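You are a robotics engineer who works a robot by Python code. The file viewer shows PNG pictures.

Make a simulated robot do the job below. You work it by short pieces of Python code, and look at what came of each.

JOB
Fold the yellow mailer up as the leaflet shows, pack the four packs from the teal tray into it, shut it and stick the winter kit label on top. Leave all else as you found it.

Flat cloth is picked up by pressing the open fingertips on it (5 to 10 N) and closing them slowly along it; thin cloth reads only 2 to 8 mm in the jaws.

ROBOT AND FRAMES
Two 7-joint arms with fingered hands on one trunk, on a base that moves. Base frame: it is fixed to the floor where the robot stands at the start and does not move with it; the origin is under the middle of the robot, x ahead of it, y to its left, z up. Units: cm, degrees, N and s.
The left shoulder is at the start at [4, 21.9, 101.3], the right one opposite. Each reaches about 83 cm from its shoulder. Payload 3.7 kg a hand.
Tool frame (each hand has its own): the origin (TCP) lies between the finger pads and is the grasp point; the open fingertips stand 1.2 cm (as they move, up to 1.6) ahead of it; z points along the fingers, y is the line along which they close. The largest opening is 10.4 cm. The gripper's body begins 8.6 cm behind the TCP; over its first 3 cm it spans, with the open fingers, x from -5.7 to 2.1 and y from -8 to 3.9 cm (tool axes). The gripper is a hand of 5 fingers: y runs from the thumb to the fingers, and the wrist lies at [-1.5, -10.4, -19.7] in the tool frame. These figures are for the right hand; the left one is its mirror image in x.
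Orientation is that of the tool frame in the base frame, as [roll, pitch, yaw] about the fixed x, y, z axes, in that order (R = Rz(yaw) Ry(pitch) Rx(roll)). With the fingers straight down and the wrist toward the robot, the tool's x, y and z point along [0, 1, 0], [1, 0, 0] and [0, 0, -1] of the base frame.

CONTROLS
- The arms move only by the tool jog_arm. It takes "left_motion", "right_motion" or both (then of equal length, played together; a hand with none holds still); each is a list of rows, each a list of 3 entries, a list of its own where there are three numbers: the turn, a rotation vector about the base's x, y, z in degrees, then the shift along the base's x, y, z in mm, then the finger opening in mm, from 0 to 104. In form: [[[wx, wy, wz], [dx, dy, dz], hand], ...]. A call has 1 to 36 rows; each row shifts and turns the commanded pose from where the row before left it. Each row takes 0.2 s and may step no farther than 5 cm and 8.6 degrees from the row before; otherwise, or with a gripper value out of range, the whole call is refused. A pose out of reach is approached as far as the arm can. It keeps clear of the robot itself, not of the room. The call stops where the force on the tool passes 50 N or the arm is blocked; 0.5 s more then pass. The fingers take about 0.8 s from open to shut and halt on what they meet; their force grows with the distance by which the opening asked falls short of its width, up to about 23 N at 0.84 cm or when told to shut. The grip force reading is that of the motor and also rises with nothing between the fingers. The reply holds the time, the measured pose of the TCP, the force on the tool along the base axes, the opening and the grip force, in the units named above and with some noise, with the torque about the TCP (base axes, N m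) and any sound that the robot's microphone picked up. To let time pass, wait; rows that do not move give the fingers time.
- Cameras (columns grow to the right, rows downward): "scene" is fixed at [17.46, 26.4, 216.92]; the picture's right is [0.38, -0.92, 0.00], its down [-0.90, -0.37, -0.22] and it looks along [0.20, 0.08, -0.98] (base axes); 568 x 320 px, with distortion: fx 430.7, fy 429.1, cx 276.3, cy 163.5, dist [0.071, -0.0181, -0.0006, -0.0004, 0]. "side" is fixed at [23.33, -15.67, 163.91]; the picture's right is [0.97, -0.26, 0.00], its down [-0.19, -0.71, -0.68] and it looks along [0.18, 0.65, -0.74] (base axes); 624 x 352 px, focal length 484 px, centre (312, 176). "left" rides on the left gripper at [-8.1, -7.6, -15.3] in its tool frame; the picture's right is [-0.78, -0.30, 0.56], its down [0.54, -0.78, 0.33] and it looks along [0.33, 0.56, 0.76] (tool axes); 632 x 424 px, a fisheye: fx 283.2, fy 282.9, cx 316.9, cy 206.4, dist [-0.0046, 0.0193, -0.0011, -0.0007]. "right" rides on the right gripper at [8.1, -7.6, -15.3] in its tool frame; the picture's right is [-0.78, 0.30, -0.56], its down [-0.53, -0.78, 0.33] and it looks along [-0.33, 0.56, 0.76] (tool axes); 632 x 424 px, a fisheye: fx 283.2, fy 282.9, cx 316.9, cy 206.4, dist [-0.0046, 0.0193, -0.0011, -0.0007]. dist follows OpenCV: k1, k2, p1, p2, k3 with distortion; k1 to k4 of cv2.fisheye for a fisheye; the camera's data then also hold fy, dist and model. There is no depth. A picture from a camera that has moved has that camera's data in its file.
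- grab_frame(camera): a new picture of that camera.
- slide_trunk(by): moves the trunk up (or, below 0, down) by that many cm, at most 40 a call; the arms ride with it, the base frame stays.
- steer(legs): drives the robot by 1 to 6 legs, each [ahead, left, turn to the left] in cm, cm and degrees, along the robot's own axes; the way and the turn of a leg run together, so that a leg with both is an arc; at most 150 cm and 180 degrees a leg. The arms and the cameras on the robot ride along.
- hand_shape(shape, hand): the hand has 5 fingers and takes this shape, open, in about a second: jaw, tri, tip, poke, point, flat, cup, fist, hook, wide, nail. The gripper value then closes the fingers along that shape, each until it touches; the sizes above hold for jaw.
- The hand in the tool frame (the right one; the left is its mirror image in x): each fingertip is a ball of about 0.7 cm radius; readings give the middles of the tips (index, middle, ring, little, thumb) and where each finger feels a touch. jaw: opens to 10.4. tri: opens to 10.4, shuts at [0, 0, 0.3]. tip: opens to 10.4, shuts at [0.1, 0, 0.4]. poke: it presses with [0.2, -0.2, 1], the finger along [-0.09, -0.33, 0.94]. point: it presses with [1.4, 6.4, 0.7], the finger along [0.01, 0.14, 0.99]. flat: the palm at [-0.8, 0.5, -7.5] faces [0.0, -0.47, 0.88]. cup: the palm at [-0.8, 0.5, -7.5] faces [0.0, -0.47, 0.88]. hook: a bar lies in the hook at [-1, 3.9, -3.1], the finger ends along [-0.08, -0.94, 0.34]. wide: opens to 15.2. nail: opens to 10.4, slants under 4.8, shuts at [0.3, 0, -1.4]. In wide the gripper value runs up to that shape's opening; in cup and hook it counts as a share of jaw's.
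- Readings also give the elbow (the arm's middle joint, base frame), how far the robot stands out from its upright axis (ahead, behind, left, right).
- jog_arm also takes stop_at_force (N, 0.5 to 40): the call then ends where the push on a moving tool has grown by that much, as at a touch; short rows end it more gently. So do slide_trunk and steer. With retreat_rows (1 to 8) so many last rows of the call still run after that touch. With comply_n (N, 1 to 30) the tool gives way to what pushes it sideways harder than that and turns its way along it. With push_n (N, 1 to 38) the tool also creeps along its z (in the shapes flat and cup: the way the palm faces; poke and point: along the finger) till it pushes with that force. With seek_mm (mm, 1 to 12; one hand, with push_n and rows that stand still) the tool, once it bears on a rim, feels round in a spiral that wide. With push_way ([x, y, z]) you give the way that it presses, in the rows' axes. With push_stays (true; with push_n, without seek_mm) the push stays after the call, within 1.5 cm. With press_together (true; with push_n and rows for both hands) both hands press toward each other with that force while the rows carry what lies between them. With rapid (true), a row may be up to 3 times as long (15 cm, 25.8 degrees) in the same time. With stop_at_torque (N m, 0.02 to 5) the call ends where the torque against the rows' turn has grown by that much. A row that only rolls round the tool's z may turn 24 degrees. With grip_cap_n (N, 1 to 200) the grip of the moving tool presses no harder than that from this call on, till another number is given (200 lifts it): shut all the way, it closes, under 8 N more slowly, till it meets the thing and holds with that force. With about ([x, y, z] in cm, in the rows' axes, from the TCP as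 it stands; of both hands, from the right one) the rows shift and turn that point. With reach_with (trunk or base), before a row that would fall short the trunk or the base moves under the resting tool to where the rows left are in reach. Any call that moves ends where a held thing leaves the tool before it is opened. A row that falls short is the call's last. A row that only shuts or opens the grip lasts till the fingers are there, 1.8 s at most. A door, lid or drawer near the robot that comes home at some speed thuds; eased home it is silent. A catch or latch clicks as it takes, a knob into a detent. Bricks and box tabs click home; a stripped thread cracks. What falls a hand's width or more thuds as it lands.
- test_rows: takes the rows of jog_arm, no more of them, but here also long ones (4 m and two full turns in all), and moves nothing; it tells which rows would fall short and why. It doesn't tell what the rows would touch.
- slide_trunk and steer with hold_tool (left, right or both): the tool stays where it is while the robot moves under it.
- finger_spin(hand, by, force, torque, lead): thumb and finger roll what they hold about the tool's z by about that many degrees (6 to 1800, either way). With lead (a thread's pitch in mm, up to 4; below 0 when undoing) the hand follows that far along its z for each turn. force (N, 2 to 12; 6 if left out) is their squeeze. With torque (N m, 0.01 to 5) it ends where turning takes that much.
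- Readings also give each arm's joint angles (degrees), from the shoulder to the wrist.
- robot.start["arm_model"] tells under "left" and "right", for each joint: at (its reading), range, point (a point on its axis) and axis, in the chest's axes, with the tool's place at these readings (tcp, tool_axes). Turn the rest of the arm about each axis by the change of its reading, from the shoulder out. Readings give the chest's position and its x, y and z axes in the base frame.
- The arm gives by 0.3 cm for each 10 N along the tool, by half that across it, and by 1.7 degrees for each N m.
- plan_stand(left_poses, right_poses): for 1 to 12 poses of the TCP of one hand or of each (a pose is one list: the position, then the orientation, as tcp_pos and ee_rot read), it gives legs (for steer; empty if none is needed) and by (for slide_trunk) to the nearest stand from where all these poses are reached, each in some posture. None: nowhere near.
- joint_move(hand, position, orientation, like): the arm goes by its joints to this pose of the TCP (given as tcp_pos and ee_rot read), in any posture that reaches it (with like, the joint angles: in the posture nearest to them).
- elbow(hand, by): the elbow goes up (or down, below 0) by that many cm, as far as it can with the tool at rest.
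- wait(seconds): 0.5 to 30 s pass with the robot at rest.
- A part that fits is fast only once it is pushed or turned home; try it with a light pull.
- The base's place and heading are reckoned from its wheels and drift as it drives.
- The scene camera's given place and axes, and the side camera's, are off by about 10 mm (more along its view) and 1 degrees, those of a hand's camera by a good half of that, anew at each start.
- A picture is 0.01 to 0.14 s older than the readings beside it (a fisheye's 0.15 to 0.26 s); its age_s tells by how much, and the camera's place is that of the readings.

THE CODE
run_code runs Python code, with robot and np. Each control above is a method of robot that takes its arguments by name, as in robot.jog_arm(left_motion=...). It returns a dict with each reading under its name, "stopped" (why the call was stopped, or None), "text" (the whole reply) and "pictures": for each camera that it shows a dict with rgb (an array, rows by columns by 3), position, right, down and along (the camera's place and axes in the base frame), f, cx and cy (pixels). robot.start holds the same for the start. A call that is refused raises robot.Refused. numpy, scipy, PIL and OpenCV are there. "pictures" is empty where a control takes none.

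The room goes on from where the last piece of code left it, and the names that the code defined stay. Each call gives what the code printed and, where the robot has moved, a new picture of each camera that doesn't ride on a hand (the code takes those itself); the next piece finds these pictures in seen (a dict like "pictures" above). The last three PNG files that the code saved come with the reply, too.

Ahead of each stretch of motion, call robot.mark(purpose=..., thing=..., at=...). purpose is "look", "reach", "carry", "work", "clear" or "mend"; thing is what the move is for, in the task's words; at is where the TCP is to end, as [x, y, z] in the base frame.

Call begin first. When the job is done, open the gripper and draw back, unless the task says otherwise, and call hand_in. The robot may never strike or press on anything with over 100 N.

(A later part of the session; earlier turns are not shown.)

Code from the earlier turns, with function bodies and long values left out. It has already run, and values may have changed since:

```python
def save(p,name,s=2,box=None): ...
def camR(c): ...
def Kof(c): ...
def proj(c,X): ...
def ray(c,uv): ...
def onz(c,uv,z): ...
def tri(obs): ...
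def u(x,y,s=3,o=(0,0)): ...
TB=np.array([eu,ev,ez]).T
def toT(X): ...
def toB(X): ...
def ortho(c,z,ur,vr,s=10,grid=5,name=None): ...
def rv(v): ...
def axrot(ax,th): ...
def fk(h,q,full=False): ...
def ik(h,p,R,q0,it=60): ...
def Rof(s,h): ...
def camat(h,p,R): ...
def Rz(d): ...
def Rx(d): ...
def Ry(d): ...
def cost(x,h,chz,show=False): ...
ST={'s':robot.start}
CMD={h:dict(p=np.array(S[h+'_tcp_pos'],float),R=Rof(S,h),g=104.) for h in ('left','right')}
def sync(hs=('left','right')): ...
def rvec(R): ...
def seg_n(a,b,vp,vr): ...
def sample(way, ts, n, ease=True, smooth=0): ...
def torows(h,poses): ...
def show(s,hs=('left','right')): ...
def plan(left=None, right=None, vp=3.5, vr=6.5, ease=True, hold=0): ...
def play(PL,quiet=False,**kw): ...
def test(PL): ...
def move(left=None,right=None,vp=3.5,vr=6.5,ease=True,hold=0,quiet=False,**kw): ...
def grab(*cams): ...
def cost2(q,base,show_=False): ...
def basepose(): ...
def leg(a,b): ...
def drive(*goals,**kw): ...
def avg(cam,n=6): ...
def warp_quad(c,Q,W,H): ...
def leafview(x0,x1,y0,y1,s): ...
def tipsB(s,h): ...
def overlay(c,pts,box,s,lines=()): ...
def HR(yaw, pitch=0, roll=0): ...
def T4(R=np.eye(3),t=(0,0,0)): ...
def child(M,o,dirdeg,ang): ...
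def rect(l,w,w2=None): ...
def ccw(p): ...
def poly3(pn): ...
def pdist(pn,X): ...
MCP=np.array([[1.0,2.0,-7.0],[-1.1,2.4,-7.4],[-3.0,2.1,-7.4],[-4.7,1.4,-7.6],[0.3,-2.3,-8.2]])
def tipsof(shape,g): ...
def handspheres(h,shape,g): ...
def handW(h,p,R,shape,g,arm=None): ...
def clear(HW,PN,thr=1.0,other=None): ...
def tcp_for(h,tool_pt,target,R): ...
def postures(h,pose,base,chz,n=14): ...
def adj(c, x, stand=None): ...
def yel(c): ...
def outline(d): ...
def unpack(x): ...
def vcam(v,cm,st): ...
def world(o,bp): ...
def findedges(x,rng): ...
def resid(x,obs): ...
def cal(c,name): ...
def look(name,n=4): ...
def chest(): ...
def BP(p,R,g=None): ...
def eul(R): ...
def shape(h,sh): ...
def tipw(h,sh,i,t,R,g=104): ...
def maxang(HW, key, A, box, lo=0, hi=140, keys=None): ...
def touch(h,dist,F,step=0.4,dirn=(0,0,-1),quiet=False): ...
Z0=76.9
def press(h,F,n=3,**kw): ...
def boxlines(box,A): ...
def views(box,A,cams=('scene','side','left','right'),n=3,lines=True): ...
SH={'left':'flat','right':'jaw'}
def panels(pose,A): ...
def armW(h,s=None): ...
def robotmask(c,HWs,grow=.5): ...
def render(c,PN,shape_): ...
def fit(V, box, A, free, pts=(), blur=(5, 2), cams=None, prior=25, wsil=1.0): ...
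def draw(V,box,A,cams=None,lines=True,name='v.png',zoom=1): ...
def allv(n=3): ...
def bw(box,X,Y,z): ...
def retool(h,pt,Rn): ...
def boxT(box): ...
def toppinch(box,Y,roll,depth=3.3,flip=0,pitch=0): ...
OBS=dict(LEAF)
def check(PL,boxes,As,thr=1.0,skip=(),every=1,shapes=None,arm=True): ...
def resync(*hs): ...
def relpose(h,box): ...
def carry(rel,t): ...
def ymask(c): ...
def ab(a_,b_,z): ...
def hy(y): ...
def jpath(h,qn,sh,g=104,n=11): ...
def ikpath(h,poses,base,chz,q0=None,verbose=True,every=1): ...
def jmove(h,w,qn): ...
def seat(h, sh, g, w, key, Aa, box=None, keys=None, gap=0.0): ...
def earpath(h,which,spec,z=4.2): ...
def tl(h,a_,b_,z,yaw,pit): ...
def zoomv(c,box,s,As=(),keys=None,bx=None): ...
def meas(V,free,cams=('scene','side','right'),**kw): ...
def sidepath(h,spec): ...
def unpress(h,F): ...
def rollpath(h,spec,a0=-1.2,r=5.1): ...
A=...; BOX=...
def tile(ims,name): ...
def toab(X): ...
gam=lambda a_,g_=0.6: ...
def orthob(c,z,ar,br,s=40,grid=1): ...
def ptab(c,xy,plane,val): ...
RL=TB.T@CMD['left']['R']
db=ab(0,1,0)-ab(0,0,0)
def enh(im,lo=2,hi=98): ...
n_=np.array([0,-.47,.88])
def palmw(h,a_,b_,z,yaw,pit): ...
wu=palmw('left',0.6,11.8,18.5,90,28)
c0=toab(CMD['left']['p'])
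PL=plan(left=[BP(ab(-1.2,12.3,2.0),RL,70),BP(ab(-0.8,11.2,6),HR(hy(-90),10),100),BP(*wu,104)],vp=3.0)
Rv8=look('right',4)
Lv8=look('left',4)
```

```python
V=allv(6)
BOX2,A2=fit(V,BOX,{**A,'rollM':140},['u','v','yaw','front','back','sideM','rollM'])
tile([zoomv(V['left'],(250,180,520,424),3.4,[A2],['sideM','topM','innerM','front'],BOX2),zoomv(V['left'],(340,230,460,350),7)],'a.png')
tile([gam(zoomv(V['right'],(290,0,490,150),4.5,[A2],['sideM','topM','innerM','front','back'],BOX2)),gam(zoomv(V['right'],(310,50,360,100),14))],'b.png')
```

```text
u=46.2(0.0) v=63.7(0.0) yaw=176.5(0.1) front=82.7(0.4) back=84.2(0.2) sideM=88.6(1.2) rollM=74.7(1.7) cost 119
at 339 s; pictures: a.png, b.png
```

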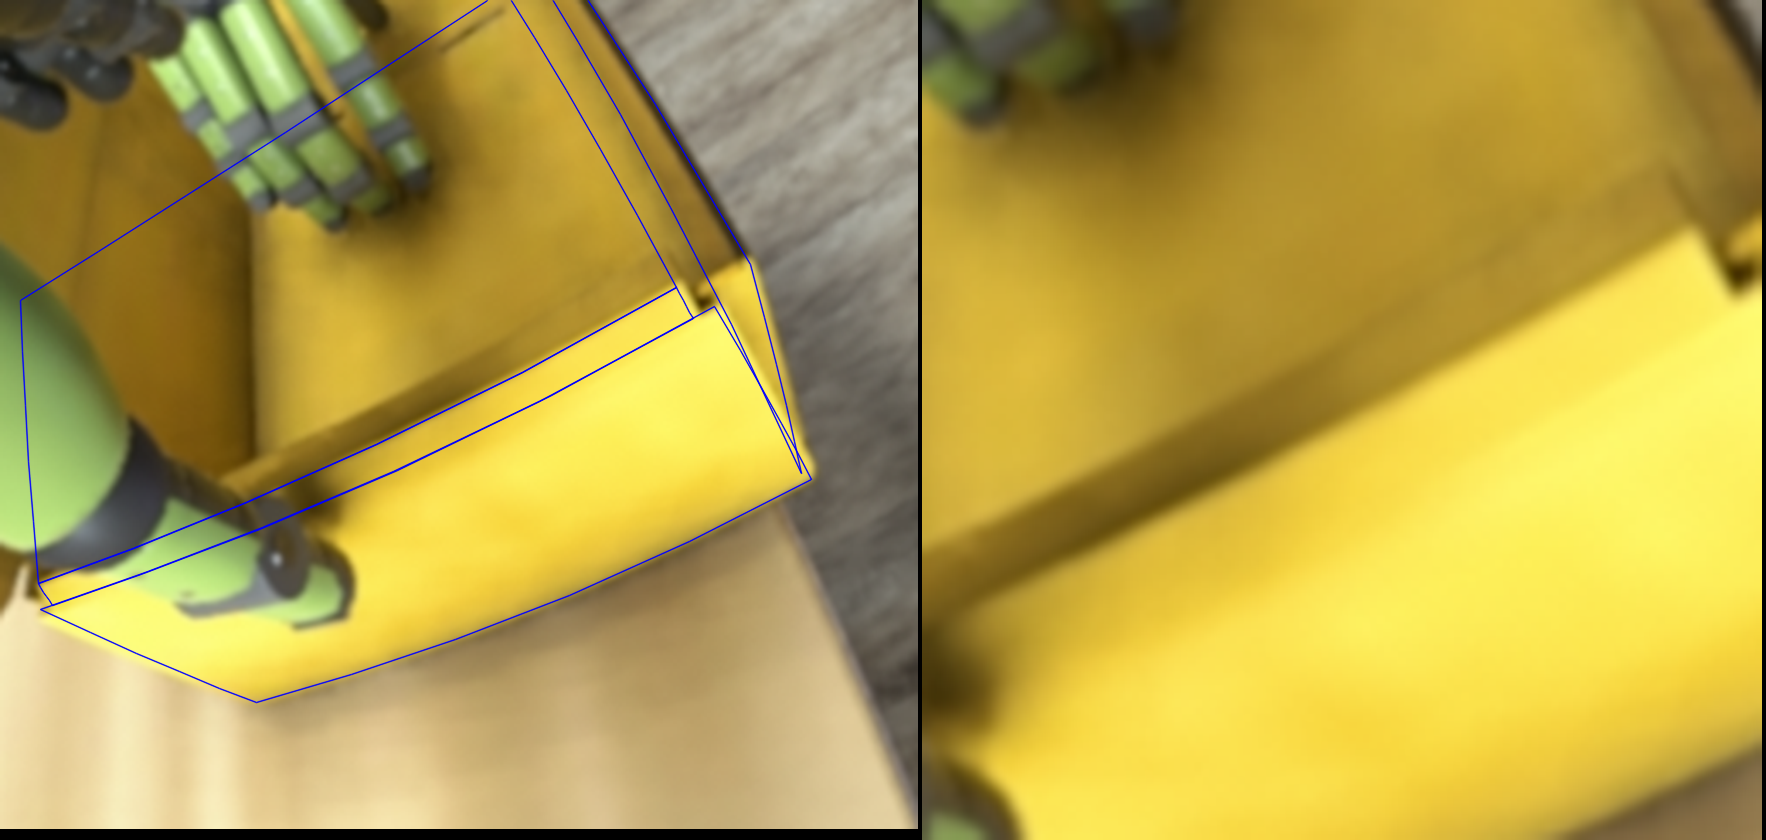

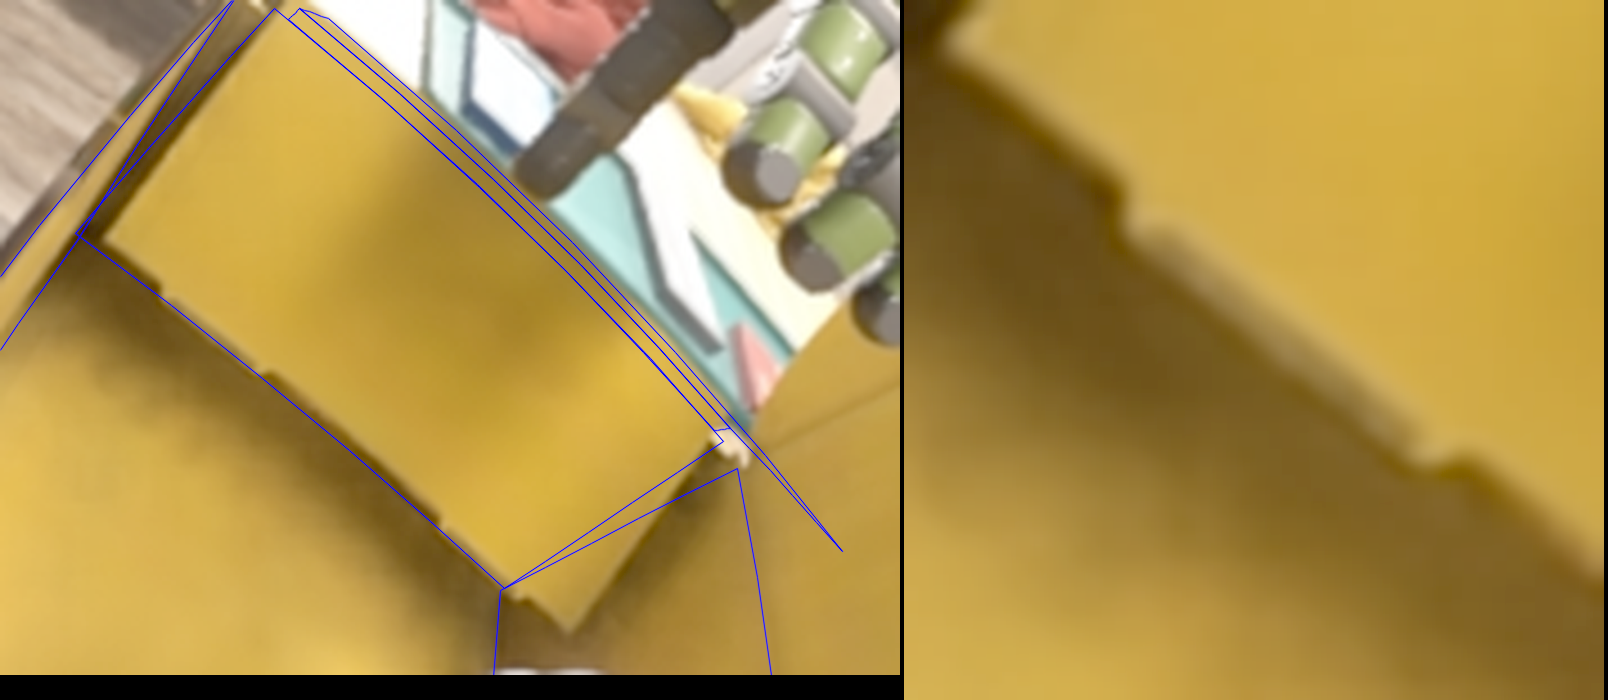

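```python
def tri2(*obs):
    M_=np.zeros((3,3));b_=np.zeros(3);L=[]
    for c,xy in obs:
        d=ray(c,np.array(xy,float)).ravel();d/=np.linalg.norm(d);P=np.eye(3)-np.outer(d,d);M_+=P;b_+=P@c['position'];L.append((P,c['position']))
    X=np.linalg.solve(M_,b_);return X,[round(float(np.linalg.norm(P@(X-o))),2) for P,o in L]
r_=lambda x,y:(V['right'],(290+x/4.5-.5,y/4.5-.5));l_=lambda x,y:(V['left'],(340+(x-922)/7-.5,230+y/7-.5));l2=lambda x,y:(V['left'],(250+x/3.4-.5,180+y/3.4-.5))
for nm,o in(('bottom near',(r_(103,245),l_(1660,168))),('top near',(r_(298,-2),l_(1695,230))),('top far',(r_(727,410),l2(36,580))),('front corner',(r_(240,-8),l2(750,262)))):
    X,e=tri2(*o);print(nm,toab(X).round(2),e)
print(toab(V['left']['position']))
for nm,o in(('strip inner',l_(1695,230)),('strip outer',l_(1738,295)),('outer top corner',l2(718,303)),('outer bottom',l2(812,474)),('far bottom',l2(257,702)),('far top',l2(41,617))):
    print(nm,[ptab(o[0],np.array(o[1]),'z',z) for z in(8.15,8.5,0.1)])
```

```text
bottom near [-7.25  6.55  3.35] [0.13, 0.13]
top near [-7.57 11.97  8.64] [0.04, 0.04]
top far [ 6.92 12.1   8.76] [0.09, 0.09]
front corner [-8.66 11.78  7.94] [0.0, 0.0]
[-8.37 22.09 20.97]
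strip inner [array([-7.49, 11.56,  8.15]), array([-7.52, 11.85,  8.5 ]), array([-6.94,  4.95,  0.1 ])]
strip outer [array([-7.58, 12.37,  8.15]), array([-7.6 , 12.63,  8.5 ]), array([-7.09,  6.26,  0.1 ])]
outer top corner [array([-7.88, 12.34,  8.15]), array([-7.9 , 12.61,  8.5 ]), array([-7.58,  6.22,  0.1 ])]
outer bottom [array([-8.06, 15.86,  8.15]), array([-8.07, 16.03,  8.5 ]), array([-7.86, 11.94,  0.1 ])]
far bottom [array([ 1.49, 15.93,  8.15]), array([ 1.22, 16.1 ,  8.5 ]), array([ 7.69, 12.06,  0.1 ])]
far top [array([ 7.47, 12.6 ,  8.15]), array([ 7.03, 12.86,  8.5 ]), array([17.41,  6.64,  0.1 ])]
at 339 s; pictures: none, as the robot has not moved
```

```python
BOX=BOX2;A.update(front=83,back=84.2,sideM=88,rollM=140)
shape('left','flat');SH['left']='flat';CMD['left']['g']=104
wd=palmw('left',0.8,12.3,11.0,90,28)
s=move(left=[BP(*wd,104)],vp=3.0)
s=touch('left',3.0,5,step=0.4);print(s['left_fingertips'])
pc=toT(s['left_tcp_pos'])+TB.T@Rof(s,'left')@np.array([.8,.5,-7.5]);print('palm',toab(toB(pc)))
Rv9=look('right',4);Lv9=look('left',4)
tile([gam(zoomv(Rv9,(290,0,490,150),4.5)),zoomv(Lv9,(230,30,450,210),4)],'a.png')
```

```text
[[-1.07, 9.24, -2.03], [1.13, 10.11, -1.45], [3.28, 9.67, -2.25], [5.35, 7.3, -3.24], [-4.75, 5.23, -4.46]] 9.61
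t 343.6 stopped None
left T [46.83 72.9  81.03] err [ 0.04 -0.01 -0.01] rot err [0.4 0.2 0.1] F [-0.51 -0.25 -0.5 ] w 0.02 ff 0.1 q [ 37.  37. -55.  83. 115. -59. -82.]
  | right_still pressing with: 22
  | right_touch: [-, [-0.74, 6.25, 1.15], -, -, [0.56, -6.19, 0.81]]
  | left joints allow a turn about the tool's z of: [120.0, -40.0]
t 345.6 stopped stopped in row 6 (left hand): the force on the tool changed by as much as was asked; the commanded pose now lies on the row's line, as far along as the tool got
left T [47.06 73.05 79.54] err [0.27 0.14 1.7 ] rot err [0.5 0.1 0.2] F [-0.45 -0.38  0.6 ] w 0.02 ff 0.1 q [ 37.  36. -56.  80. 116. -58. -85.]
  | left_touch: [-, -, -, -, [-2.23, 0.41, -6.65]]
  | right_still pressing with: 22
  | right_touch: [-, [-0.78, 6.18, 1.11], -, -, [0.44, -6.29, 0.82]]
  | left joints allow a turn about the tool's z of: [120.0, -40.0]
  | stopped in row 6 (left hand): the force on the tool changed by as much as was asked; the commanded pose now lies on the row's line, as far along as the tool got
[[-1.04, 9.33, -2.06], [1.07, 10.6, -1.98], [3.15, 9.79, -2.41], [5.58, 7.6, -3.61], [-4.1, 5.66, -4.65]]
palm [ 1.06 12.4   9.52]
at 349 s; pictures: scene, side, a.png
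```

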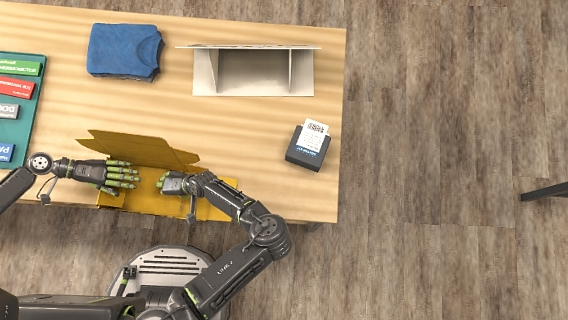

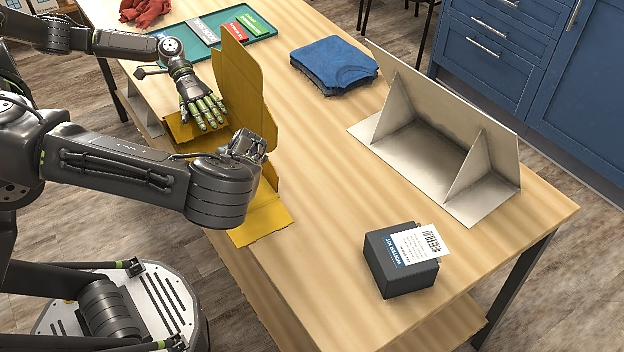

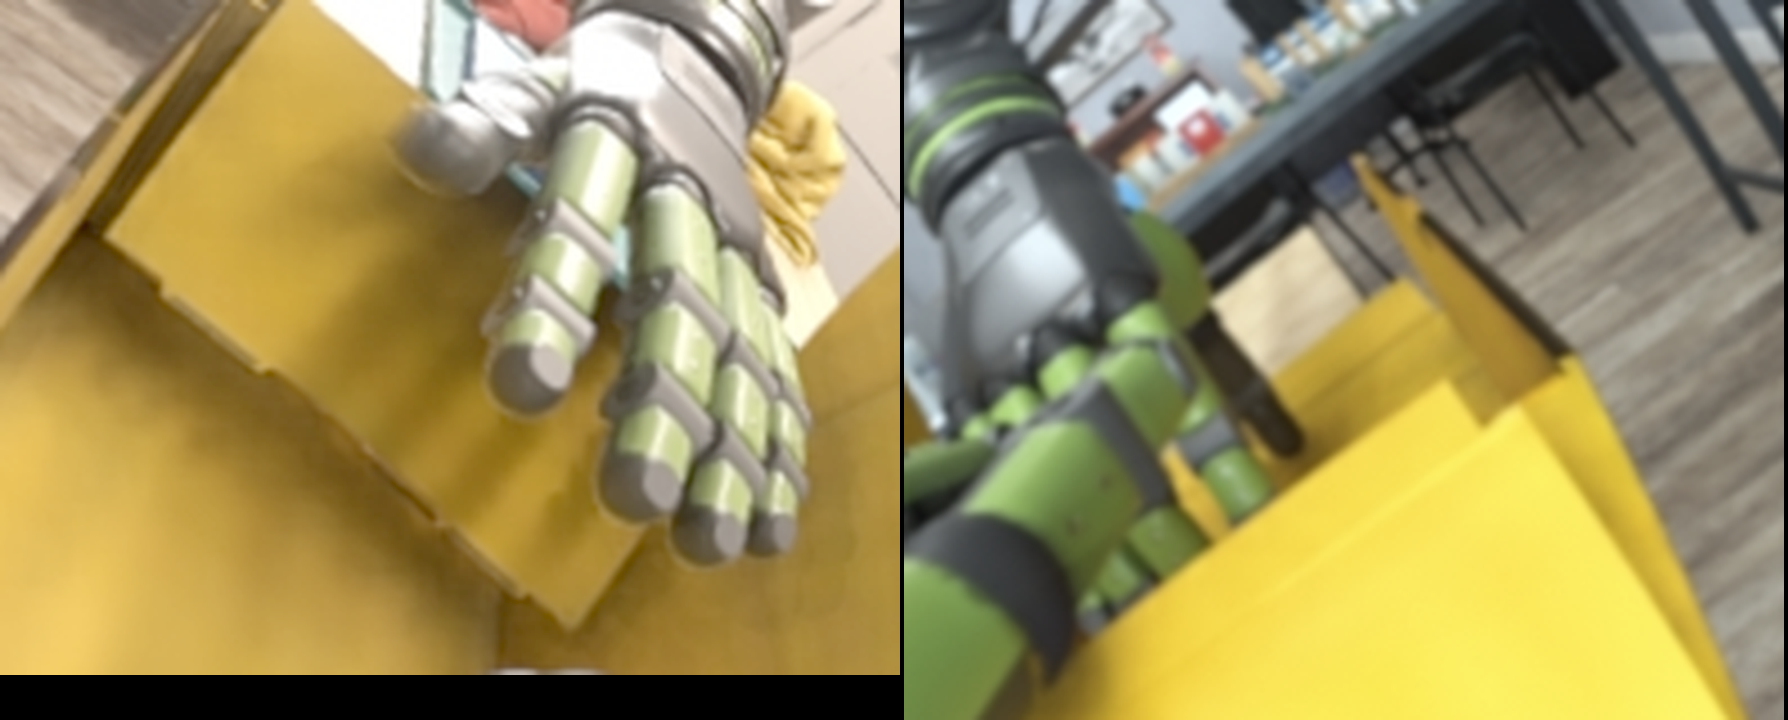

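```python
d_=(toB(-db)*0.6).tolist()
s=robot.jog_arm(left_motion=[[[0,0,0],d_,104]]*6+[[[0,0,0],[0,0,0],104]]*3,push_n=36,push_stays=True);ST['s']=s;show(s,['left']);CMD['left']['p']=np.array(s['left_tcp_pos'])
print(s['left_fingertips'])
pc=toT(s['left_tcp_pos'])+TB.T@Rof(s,'left')@np.array([.8,.5,-7.5]);print('palm',toab(toB(pc)))
Rv9=look('right',4);Lv9=look('left',4)
tile([gam(zoomv(Rv9,(290,0,490,150),4.5)),zoomv(Lv9,(230,30,450,210),4)],'a.png')
```

```text
t 352.6 stopped None
left T [47.11 72.45 78.77] err [ 0.05 -0.61 -0.77] rot err [1.1 1.5 0.4] F [ 0.99 -2.98 35.6 ] w 0.02 ff 0.1 q [ 37.  34. -57.  78. 115. -59. -84.]
  | left_mean force: [3.22, -3.2, 34.92]
  | left_still pressing with: 36
  | left_touch: [-, -, -, -, [-2.28, 0.36, -6.93]]
  | right_mean force: [1.46, 2.58, 22.16]
  | right_still pressing with: 22
  | right_touch: [-, [-0.74, 6.34, 1.14], -, -, [0.52, -6.28, 0.75]]
  | left joints allow a turn about the tool's z of: [110.0, -40.0]
[[-1.02, 9.34, -1.97], [1.07, 10.6, -1.98], [3.15, 9.79, -2.41], [5.58, 7.6, -3.61], [-4.28, 5.59, -4.67]]
palm [ 1.26 11.68  8.79]
at 356 s; pictures: scene, side, a.png
```

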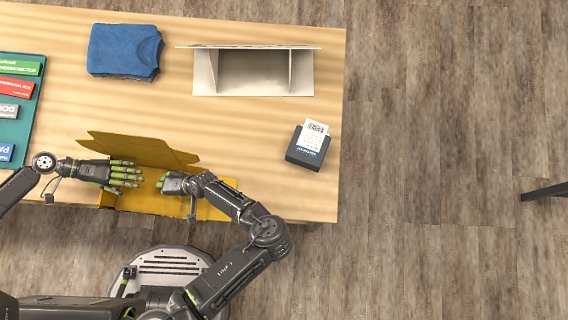

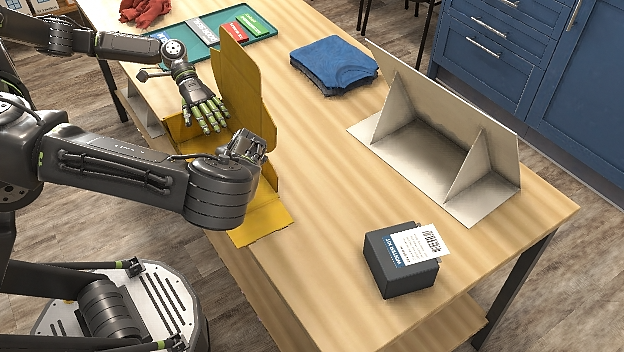

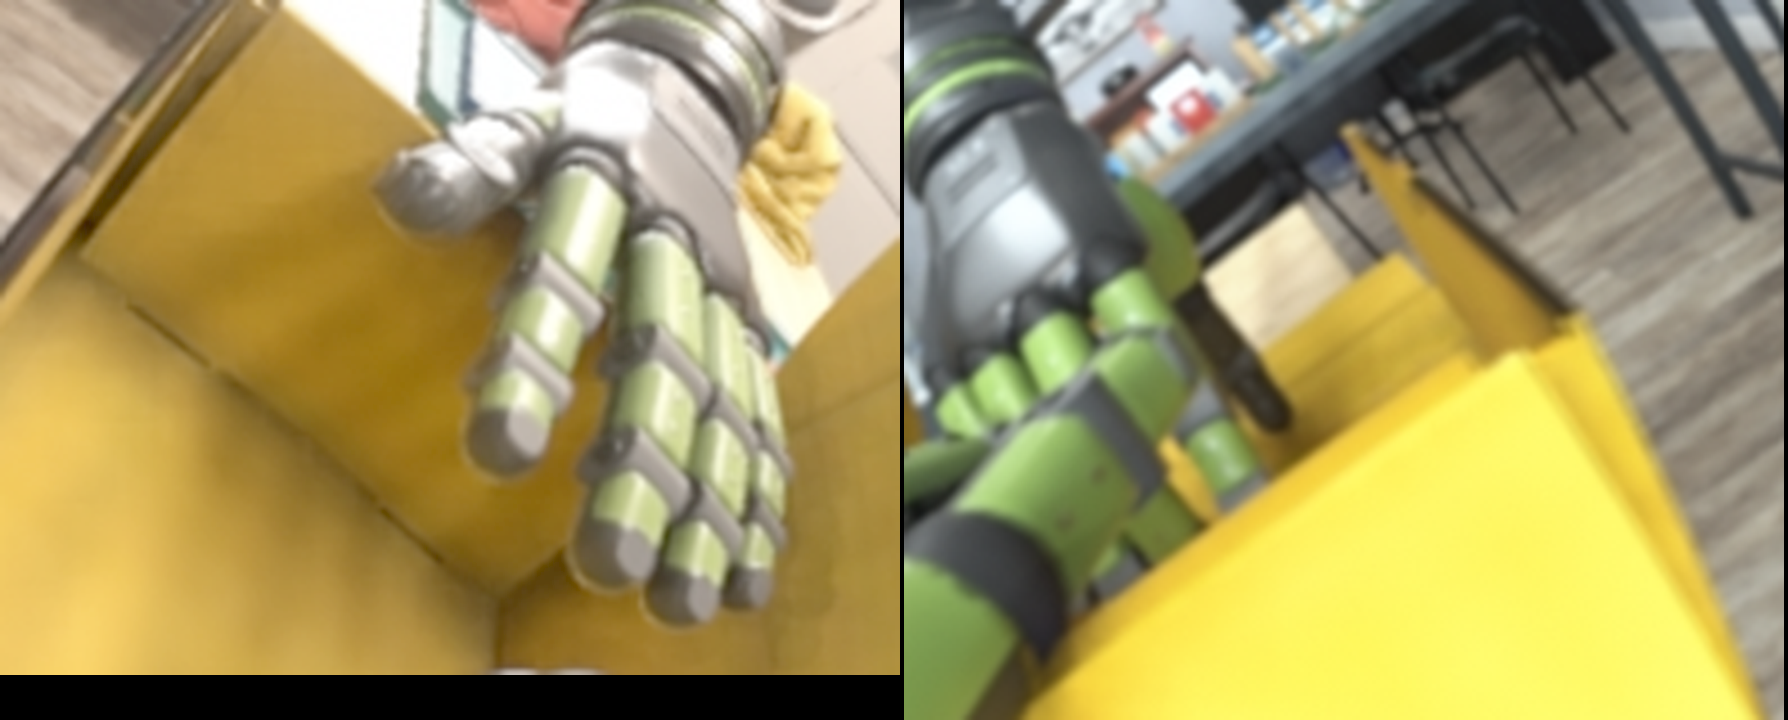

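```python
A.update(sideM=90,rollM=170)
LW=armW('left');PN=panels(BOX,A)
def mind(HW,PN,other,skip=()):
    X,r,N=HW;o=[(float((pdist(pn,X)-r).min()),k+'~'+N[(pdist(pn,X)-r).argmin()]) for k,pn in PN.items() if k not in skip]
    if other is not None:
        d=np.linalg.norm(X[:,None]-other[0][None],axis=2)-r[:,None]-other[1][None];i,j=np.unravel_index(d.argmin(),d.shape);o.append((float(d[i,j]),N[i]+'~O.'+other[2][j]))
    return [(round(a_,1),b_) for a_,b_ in sorted(o)[:3]]
for yaw in(80,90,97):
  for pit in(6,11,16):
    for a_ in(0,1.5):
        w=tipw('right','flat',1,ab(a_,10.4,1.5),HR(hy(yaw),pit))
        print(yaw,pit,a_,mind(handW('right',*w,'flat',104),PN,LW,('innerM','feM','beM','sideM','base')))
print(toab(CMD['right']['p']),toab(ST['s']['right_tcp_pos']))
```

```text
80 6 0 [(-0.8, 'palm~O.index3'), (1.4, 'front~thumb3'), (3.3, 'back~little3')]
80 6 1.5 [(-0.9, 'palm~O.index3'), (1.8, 'back~little3'), (2.9, 'front~thumb3')]
80 11 0 [(0.1, 'palm~O.index3'), (1.3, 'front~thumb3'), (3.3, 'feP~wrist')]
80 11 1.5 [(-0.0, 'palm~O.index3'), (1.8, 'back~little3'), (2.3, 'front~cam')]
80 16 0 [(1.0, 'palm~O.index3'), (1.2, 'front~thumb3'), (1.4, 'feP~wrist')]
80 16 1.5 [(0.9, 'palm~O.index3'), (1.1, 'front~cam'), (1.8, 'back~little3')]
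90 6 0 [(-0.9, 'palm~O.middle3'), (2.2, 'front~thumb3'), (2.6, 'back~little3')]
90 6 1.5 [(-0.9, 'palm~O.middle3'), (1.1, 'back~little3'), (1.4, 'wingP~wrist')]
90 11 0 [(0.0, 'palm~O.index3'), (1.5, 'front~cam'), (1.8, 'feP~cam')]
90 11 1.5 [(0.0, 'palm~O.index3'), (1.1, 'back~little3'), (1.2, 'wingP~wrist')]
90 16 0 [(-0.3, 'front~cam'), (-0.1, 'feP~cam'), (0.9, 'palm~O.index3')]
90 16 1.5 [(-0.3, 'front~cam'), (-0.1, 'feP~cam'), (0.9, 'palm~O.index3')]
97 6 0 [(-1.0, 'palm~O.middle3'), (0.1, 'wingP~wrist'), (0.2, 'lid~wrist')]
97 6 1.5 [(-1.4, 'wingP~wrist'), (-1.2, 'lid~wrist'), (-0.9, 'palm~O.middle3')]
97 11 0 [(-0.2, 'wingP~wrist'), (0.0, 'palm~O.index3'), (0.3, 'lid~wrist')]
97 11 1.5 [(-1.7, 'wingP~wrist'), (-1.0, 'lid~wrist'), (0.1, 'back~palm')]
97 16 0 [(-0.6, 'wingP~wrist'), (0.4, 'front~cam'), (0.5, 'feP~cam')]
97 16 1.5 [(-2.1, 'wingP~wrist'), (-0.5, 'lid~wrist'), (-0.1, 'back~palm')]
[ -0.64 -10.54   1.31] [ -0.32 -10.28   1.34]
at 356 s; pictures: none, as the robot has not moved
```

```python
Rq=HR(hy(80),17)
wq=lambda b_,z=1.4:tipw('right','flat',1,ab(0.7,b_,z),Rq)
robot.mark(purpose='mend',thing='left inner wall of the mailer, push its foot into the slots',at=toB(wq(10.5)[0]).tolist())
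unpress('right',22)
s=move(right=[BP(ab(-0.3,-10.4,2.4),HR(hy(84),1),104),BP(ab(0.2,-11.5,3.6),HR(hy(82),2),104)],vp=2.5);resync('right')
shape('right','flat');SH['right']='flat';CMD['right']['g']=104
PL=plan(right=[BP(*wq(1.5,2.2),104),BP(*wq(5,1.45),104),BP(*wq(8.2,1.4),104)],vp=2.5)
check(PL,BOX,A,0.7);print(test(PL))
```

```text
t 357.7 stopped None
right T [45.54 51.87 80.43] err [-0.2  -0.35 -0.07] rot err [-0.7 -0.2 -0.9] F [-0.22  0.29 -0.8 ] w 10.26 ff 0.1 q [  81.   53. -116.  105.  102.  -26.  -41.]
  | left_still pressing with: 36
  | left_touch: [-, -, -, -, [-2.28, 0.3, -6.88]]
  | right joints allow a turn about the tool's z of: [0.0, -160.0]
[[1.06, 9.36, -2.28], [-1.08, 10.07, -1.43], [-3.26, 9.06, -1.82], [-5.34, 7.32, -3.38], [4.72, 5.31, -4.52]] 9.6
0 right ['middle3~OTHER.middle3 1.8']
1 right ['middle3~OTHER.middle3 2.3']
4 right ['index3~base 0.3', 'index3~TABLE 0.5']
5 right ['index3~base 0.2', 'index3~TABLE 0.4', 'palm~OTHER.middle3 2.9']
6 right ['index3~base 0.2', 'index3~TABLE 0.4', 'palm~OTHER.middle3 2.3']
every row is in reach
right fingertips at the last pose, as now bent (base frame): [[19.5, 81.9, 78.1], [21.6, 83.0, 77.5], [23.8, 82.1, 77.6], [26.1, 80.1, 78.6], [16.3, 77.1, 79.1]]
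at 359 s; pictures: scene, side
```

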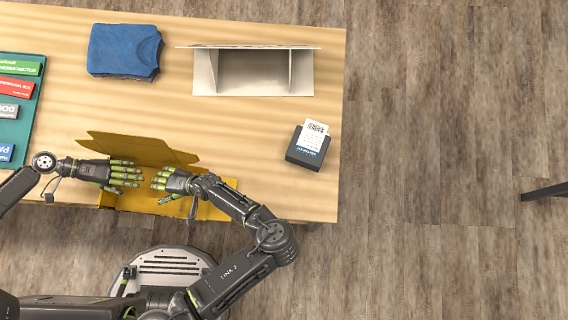

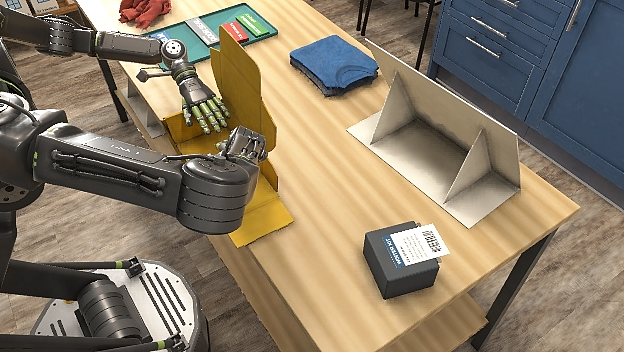

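```python
PL=plan(right=[BP(*wq(1.5,2.4),104),BP(*wq(5,1.7),104),BP(*wq(8.2,1.6),104)],vp=2.5)
s=play(PL,quiet=True);print(s['stopped'])
s=touch('right',3.2,8,step=0.4,dirn=db)
tipb=lambda h,i,s:toab(np.array(s[h+'_tcp_pos'])+Rof(s,h)@np.array(s[h+'_fingertips'][i]))
print('tip',tipb('right',1,s))
Rv9=look('right',4);Lv9=look('left',4)
tile([gam(zoomv(Rv9,(200,0,500,225),3)),zoomv(Lv9,(230,30,450,210),4)],'a.png')
```

```text
None
t 362.0 stopped stopped in row 5 (right hand): the force on the tool changed by as much as was asked; the commanded pose now lies on the row's line, as far along as the tool got
right T [44.13 63.67 73.66] err [-0.25 -2.27  0.18] rot err [-0.1 -0.  -0.8] F [-1.54 -2.96  1.7 ] w 9.6 ff 0.0 q [  62.   39. -110.   95.  115.   -6.  -58.]
  | left_still pressing with: 36
  | left_touch: [-, -, -, -, [-2.33, 0.27, -6.91]]
  | right_touch: [-, [-0.54, 11.4, -1.9], -, -, -]
  | right joints allow a turn about the tool's z of: [50.0, -180.0]
  | stopped in row 5 (right hand): the force on the tool changed by as much as was asked; the commanded pose now lies on the row's line, as far along as the tool got
tip [0.77 9.03 1.73]
at 362 s; pictures: scene, side, a.png
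```

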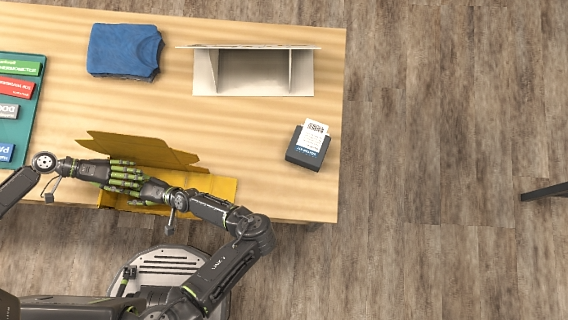

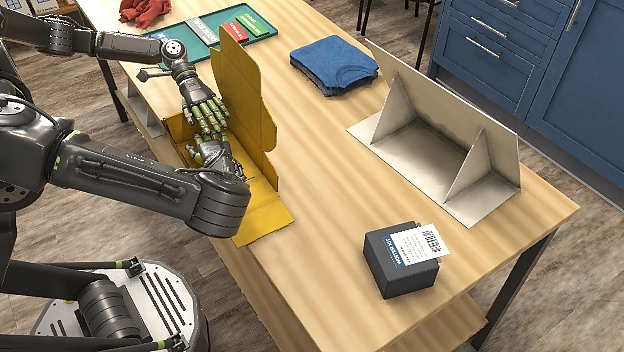

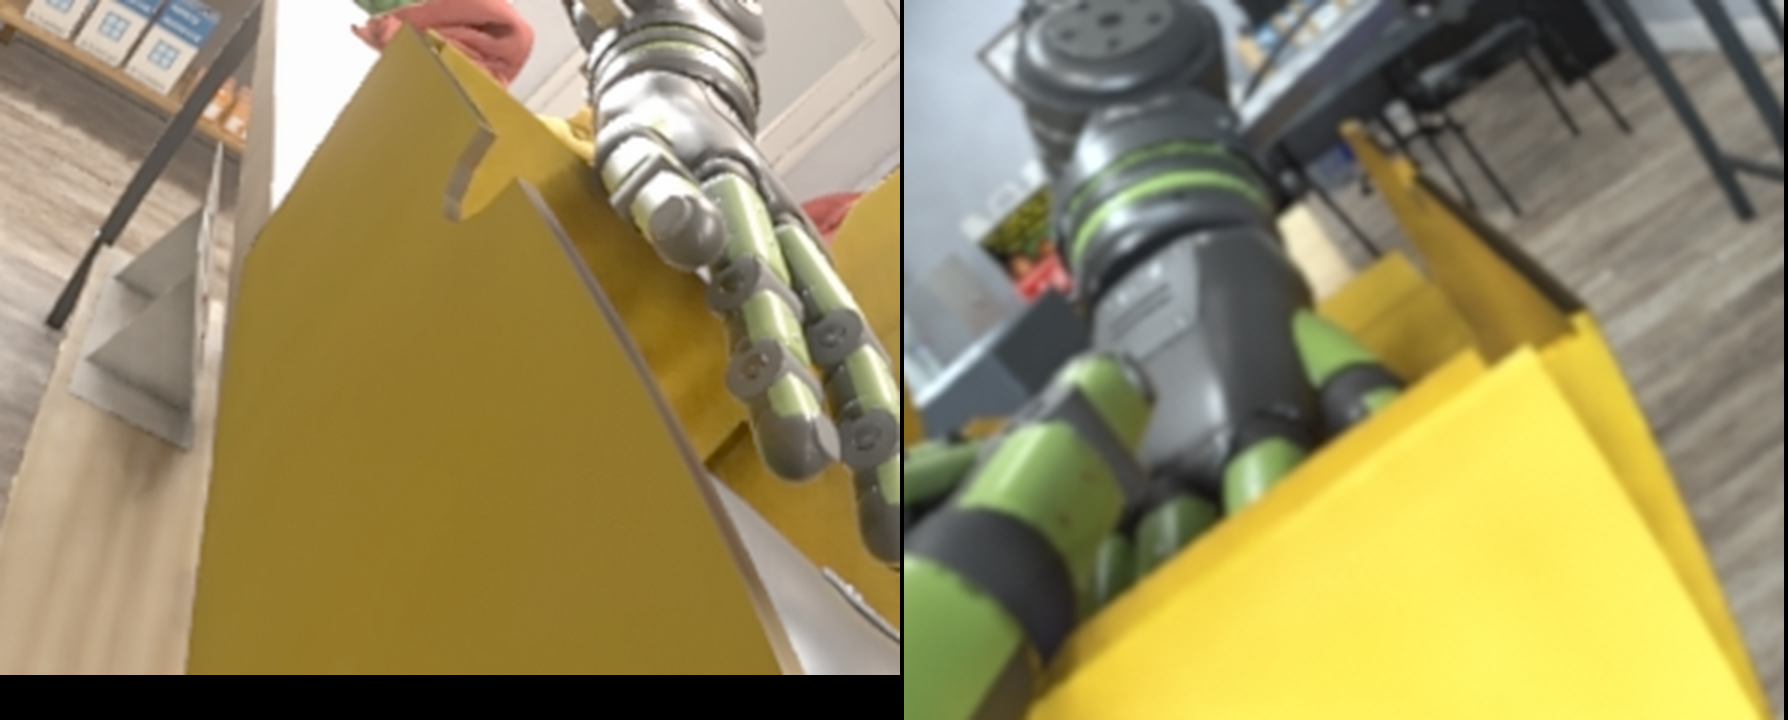

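```python
s=touch('right',3.0,16,step=0.4,dirn=db)
print('tip',tipb('right',1,s),s['right_fingertips']);show(s,['left'])
pc=toT(s['left_tcp_pos'])+TB.T@Rof(s,'left')@np.array([.8,.5,-7.5]);print('palm',toab(toB(pc)))
Lv10=look('left',4);Sd=look('side',4);p=proj(Sd,toB(ab(0,11,2)))[0]
tile([gam(zoomv(Sd,(int(p[0]-45),int(p[1]-40),int(p[0]+45),int(p[1]+30)),10)),zoomv(Lv10,(230,30,450,210),4)],'a.png')
```

```text
t 363.5 stopped stopped in row 5 (right hand): the force on the tool changed by as much as was asked; the commanded pose now lies on the row's line, as far along as the tool got
right T [44.06 64.47 73.88] err [-0.27 -2.39  0.22] rot err [ 0.6 -0.1 -1.4] F [-1.66 -5.46  1.2 ] w 9.6 ff 0.0 q [  62.   39. -110.   95.  114.   -4.  -56.]
  | left_still pressing with: 36
  | left_touch: [-, -, -, -, [-2.21, 0.22, -7.03]]
  | right_touch: [-, [-0.64, 11.29, -1.84], -, -, -]
  | right joints allow a turn about the tool's z of: [40.0, -180.0]
  | stopped in row 5 (right hand): the force on the tool changed by as much as was asked; the commanded pose now lies on the row's line, as far along as the tool got
tip [0.61 9.69 1.95] [[1.26, 9.59, -2.46], [-0.99, 10.5, -1.88], [-3.24, 9.79, -2.47], [-5.51, 7.44, -3.63], [4.01, 5.58, -4.73]]
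t 363.5 stopped stopped in row 5 (right hand): the force on the tool changed by as much as was asked; the commanded pose now lies on the row's line, as far along as the tool got
left T [47.35 72.61 78.86] err [0.24 0.16 0.09] rot err [0.7 1.5 0.2] F [ 0.8   5.12 36.8 ] w 0.02 ff 0.1 q [ 37.  34. -56.  78. 116. -60. -85.]
  | left_still pressing with: 36
  | left_touch: [-, -, -, -, [-2.21, 0.22, -7.03]]
  | right_touch: [-, [-0.64, 11.29, -1.84], -, -, -]
  | right joints allow a turn about the tool's z of: [40.0, -180.0]
  | stopped in row 5 (right hand): the force on the tool changed by as much as was asked; the commanded pose now lies on the row's line, as far along as the tool got
palm [ 1.52 11.9   8.86]
at 363 s; pictures: scene, side, a.png
```

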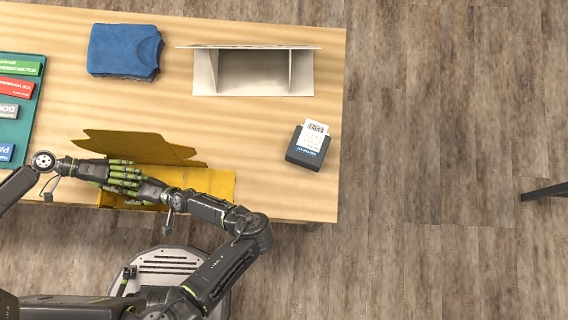

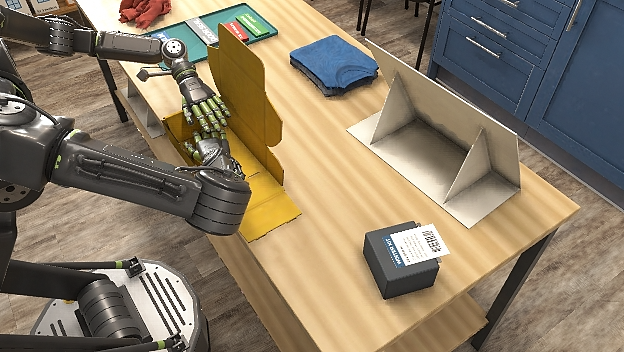

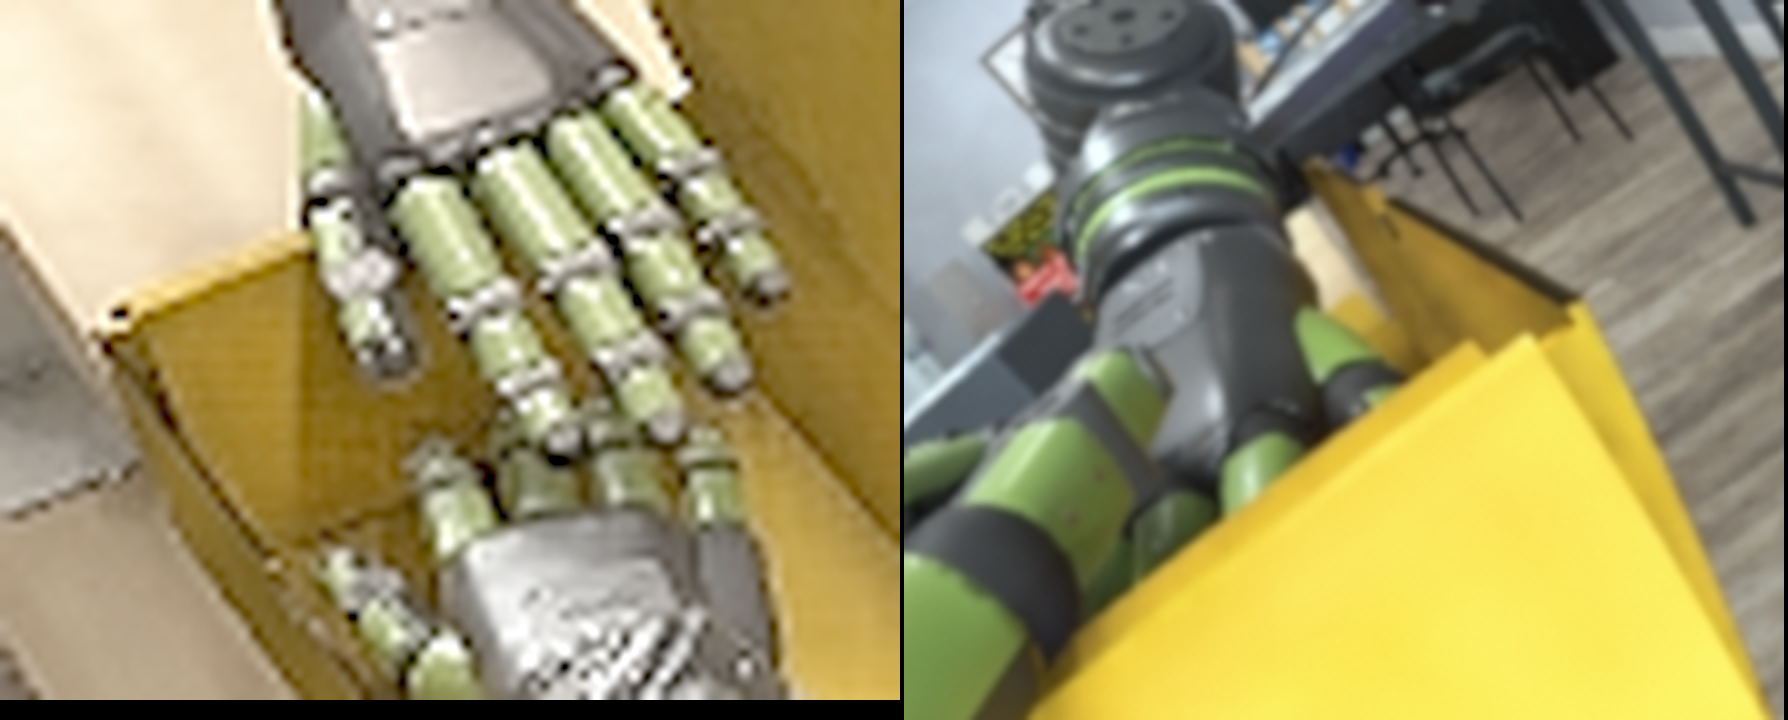

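```python
V=allv(3)
BOXn,An=fit(V,(BOX[0]+1,BOX[1]+.3,BOX[2]+5,Z0),A,['u','v','yaw','front','back'])
BOX=BOXn;A.update(front=An['front'],back=An['back']);db=ab(0,1,0)-ab(0,0,0);da=ab(1,0,0)-ab(0,0,0)
s=ST['s'];print('tip',tipb('right',1,s),'thumb',tipb('right',4,s))
print('left contact',toab(np.array(s['left_tcp_pos'])+Rof(s,'left')@np.array(s['left_touch'][4])),'right contact',toab(np.array(s['right_tcp_pos'])+Rof(s,'right')@np.array(s['right_touch'][1])))
print(mind(armW('right'),panels(BOX,A),armW('left'),('innerM','feM','beM','sideM','base')))
draw(V,BOX,A)
```

```text
u=47.1(0.0) v=64.3(0.0) yaw=180.7(0.1) front=84.8(0.5) back=84.8(0.1) cost 117
tip [0.46 9.09 1.95] thumb [-5.86  5.09  3.16]
left contact [-1.49 11.47  8.37] right contact [0.33 9.92 2.15]
[(0.4, 'feP~wrist'), (0.4, 'front~wrist'), (1.0, 'palm~O.index3')]
at 363 s; pictures: v.png
```

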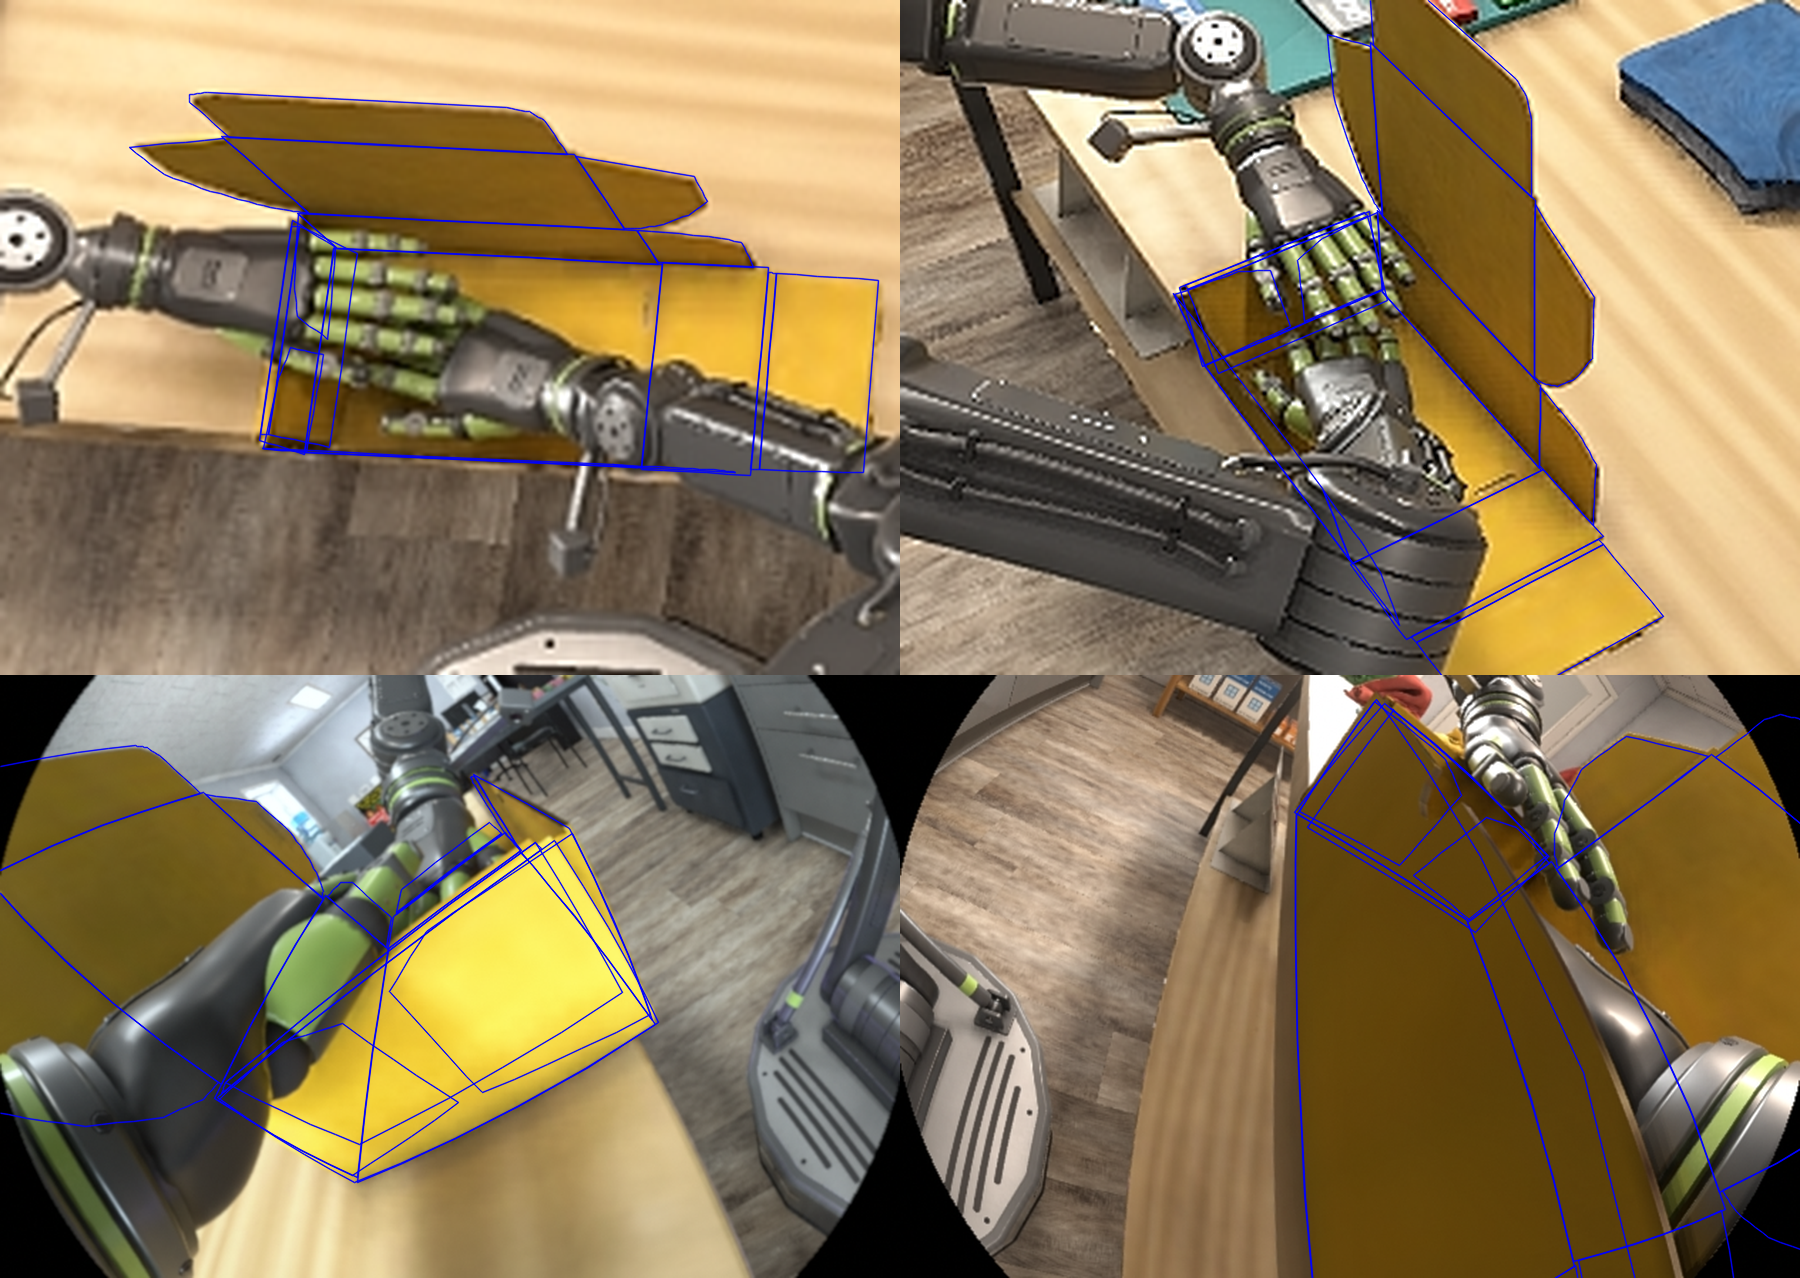

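```python
s=press('left',6,n=3)
print('left contact',toab(np.array(s['left_tcp_pos'])+Rof(s,'left')@np.array(s['left_touch'][4])) if s['left_touch'][4] else None, s['right_touch'],toT(s['right_ft_force']))
print('tip',tipb('right',1,s))
Lv10=look('left',3);Sd=look('side',4);p=proj(Sd,toB(ab(0,11,2)))[0]
tile([gam(zoomv(Sd,(int(p[0]-45),int(p[1]-40),int(p[0]+45),int(p[1]+30)),10)),zoomv(Lv10,(230,30,450,210),4)],'a.png')
```

```text
t 364.6 stopped None
left T [47.25 72.61 79.06] err [0.14 0.16 0.29] rot err [ 0.4  0.7 -0. ] F [2.58 1.97 7.8 ] w 0.02 ff 0.0 q [ 36.  35. -56.  79. 115. -59. -85.]
  | left_mean force: [2.45, 3.53, 15.48]
  | left_still pressing with: 6
  | left_touch: [-, -, -, -, [-2.26, 0.08, -6.73]]
  | right_mean force: [0.25, -5.45, 1.72]
  | right_touch: [-, [-0.67, 11.38, -1.93], -, -, -]
  | left joints allow a turn about the tool's z of: [120.0, -40.0]
left contact [-1.7  11.53  8.2 ] [None, [-0.67, 11.38, -1.93], None, None, None] [-0.63 -4.01  2.4 ]
tip [0.66 9.23 1.61]
at 365 s; pictures: scene, side, a.png
```

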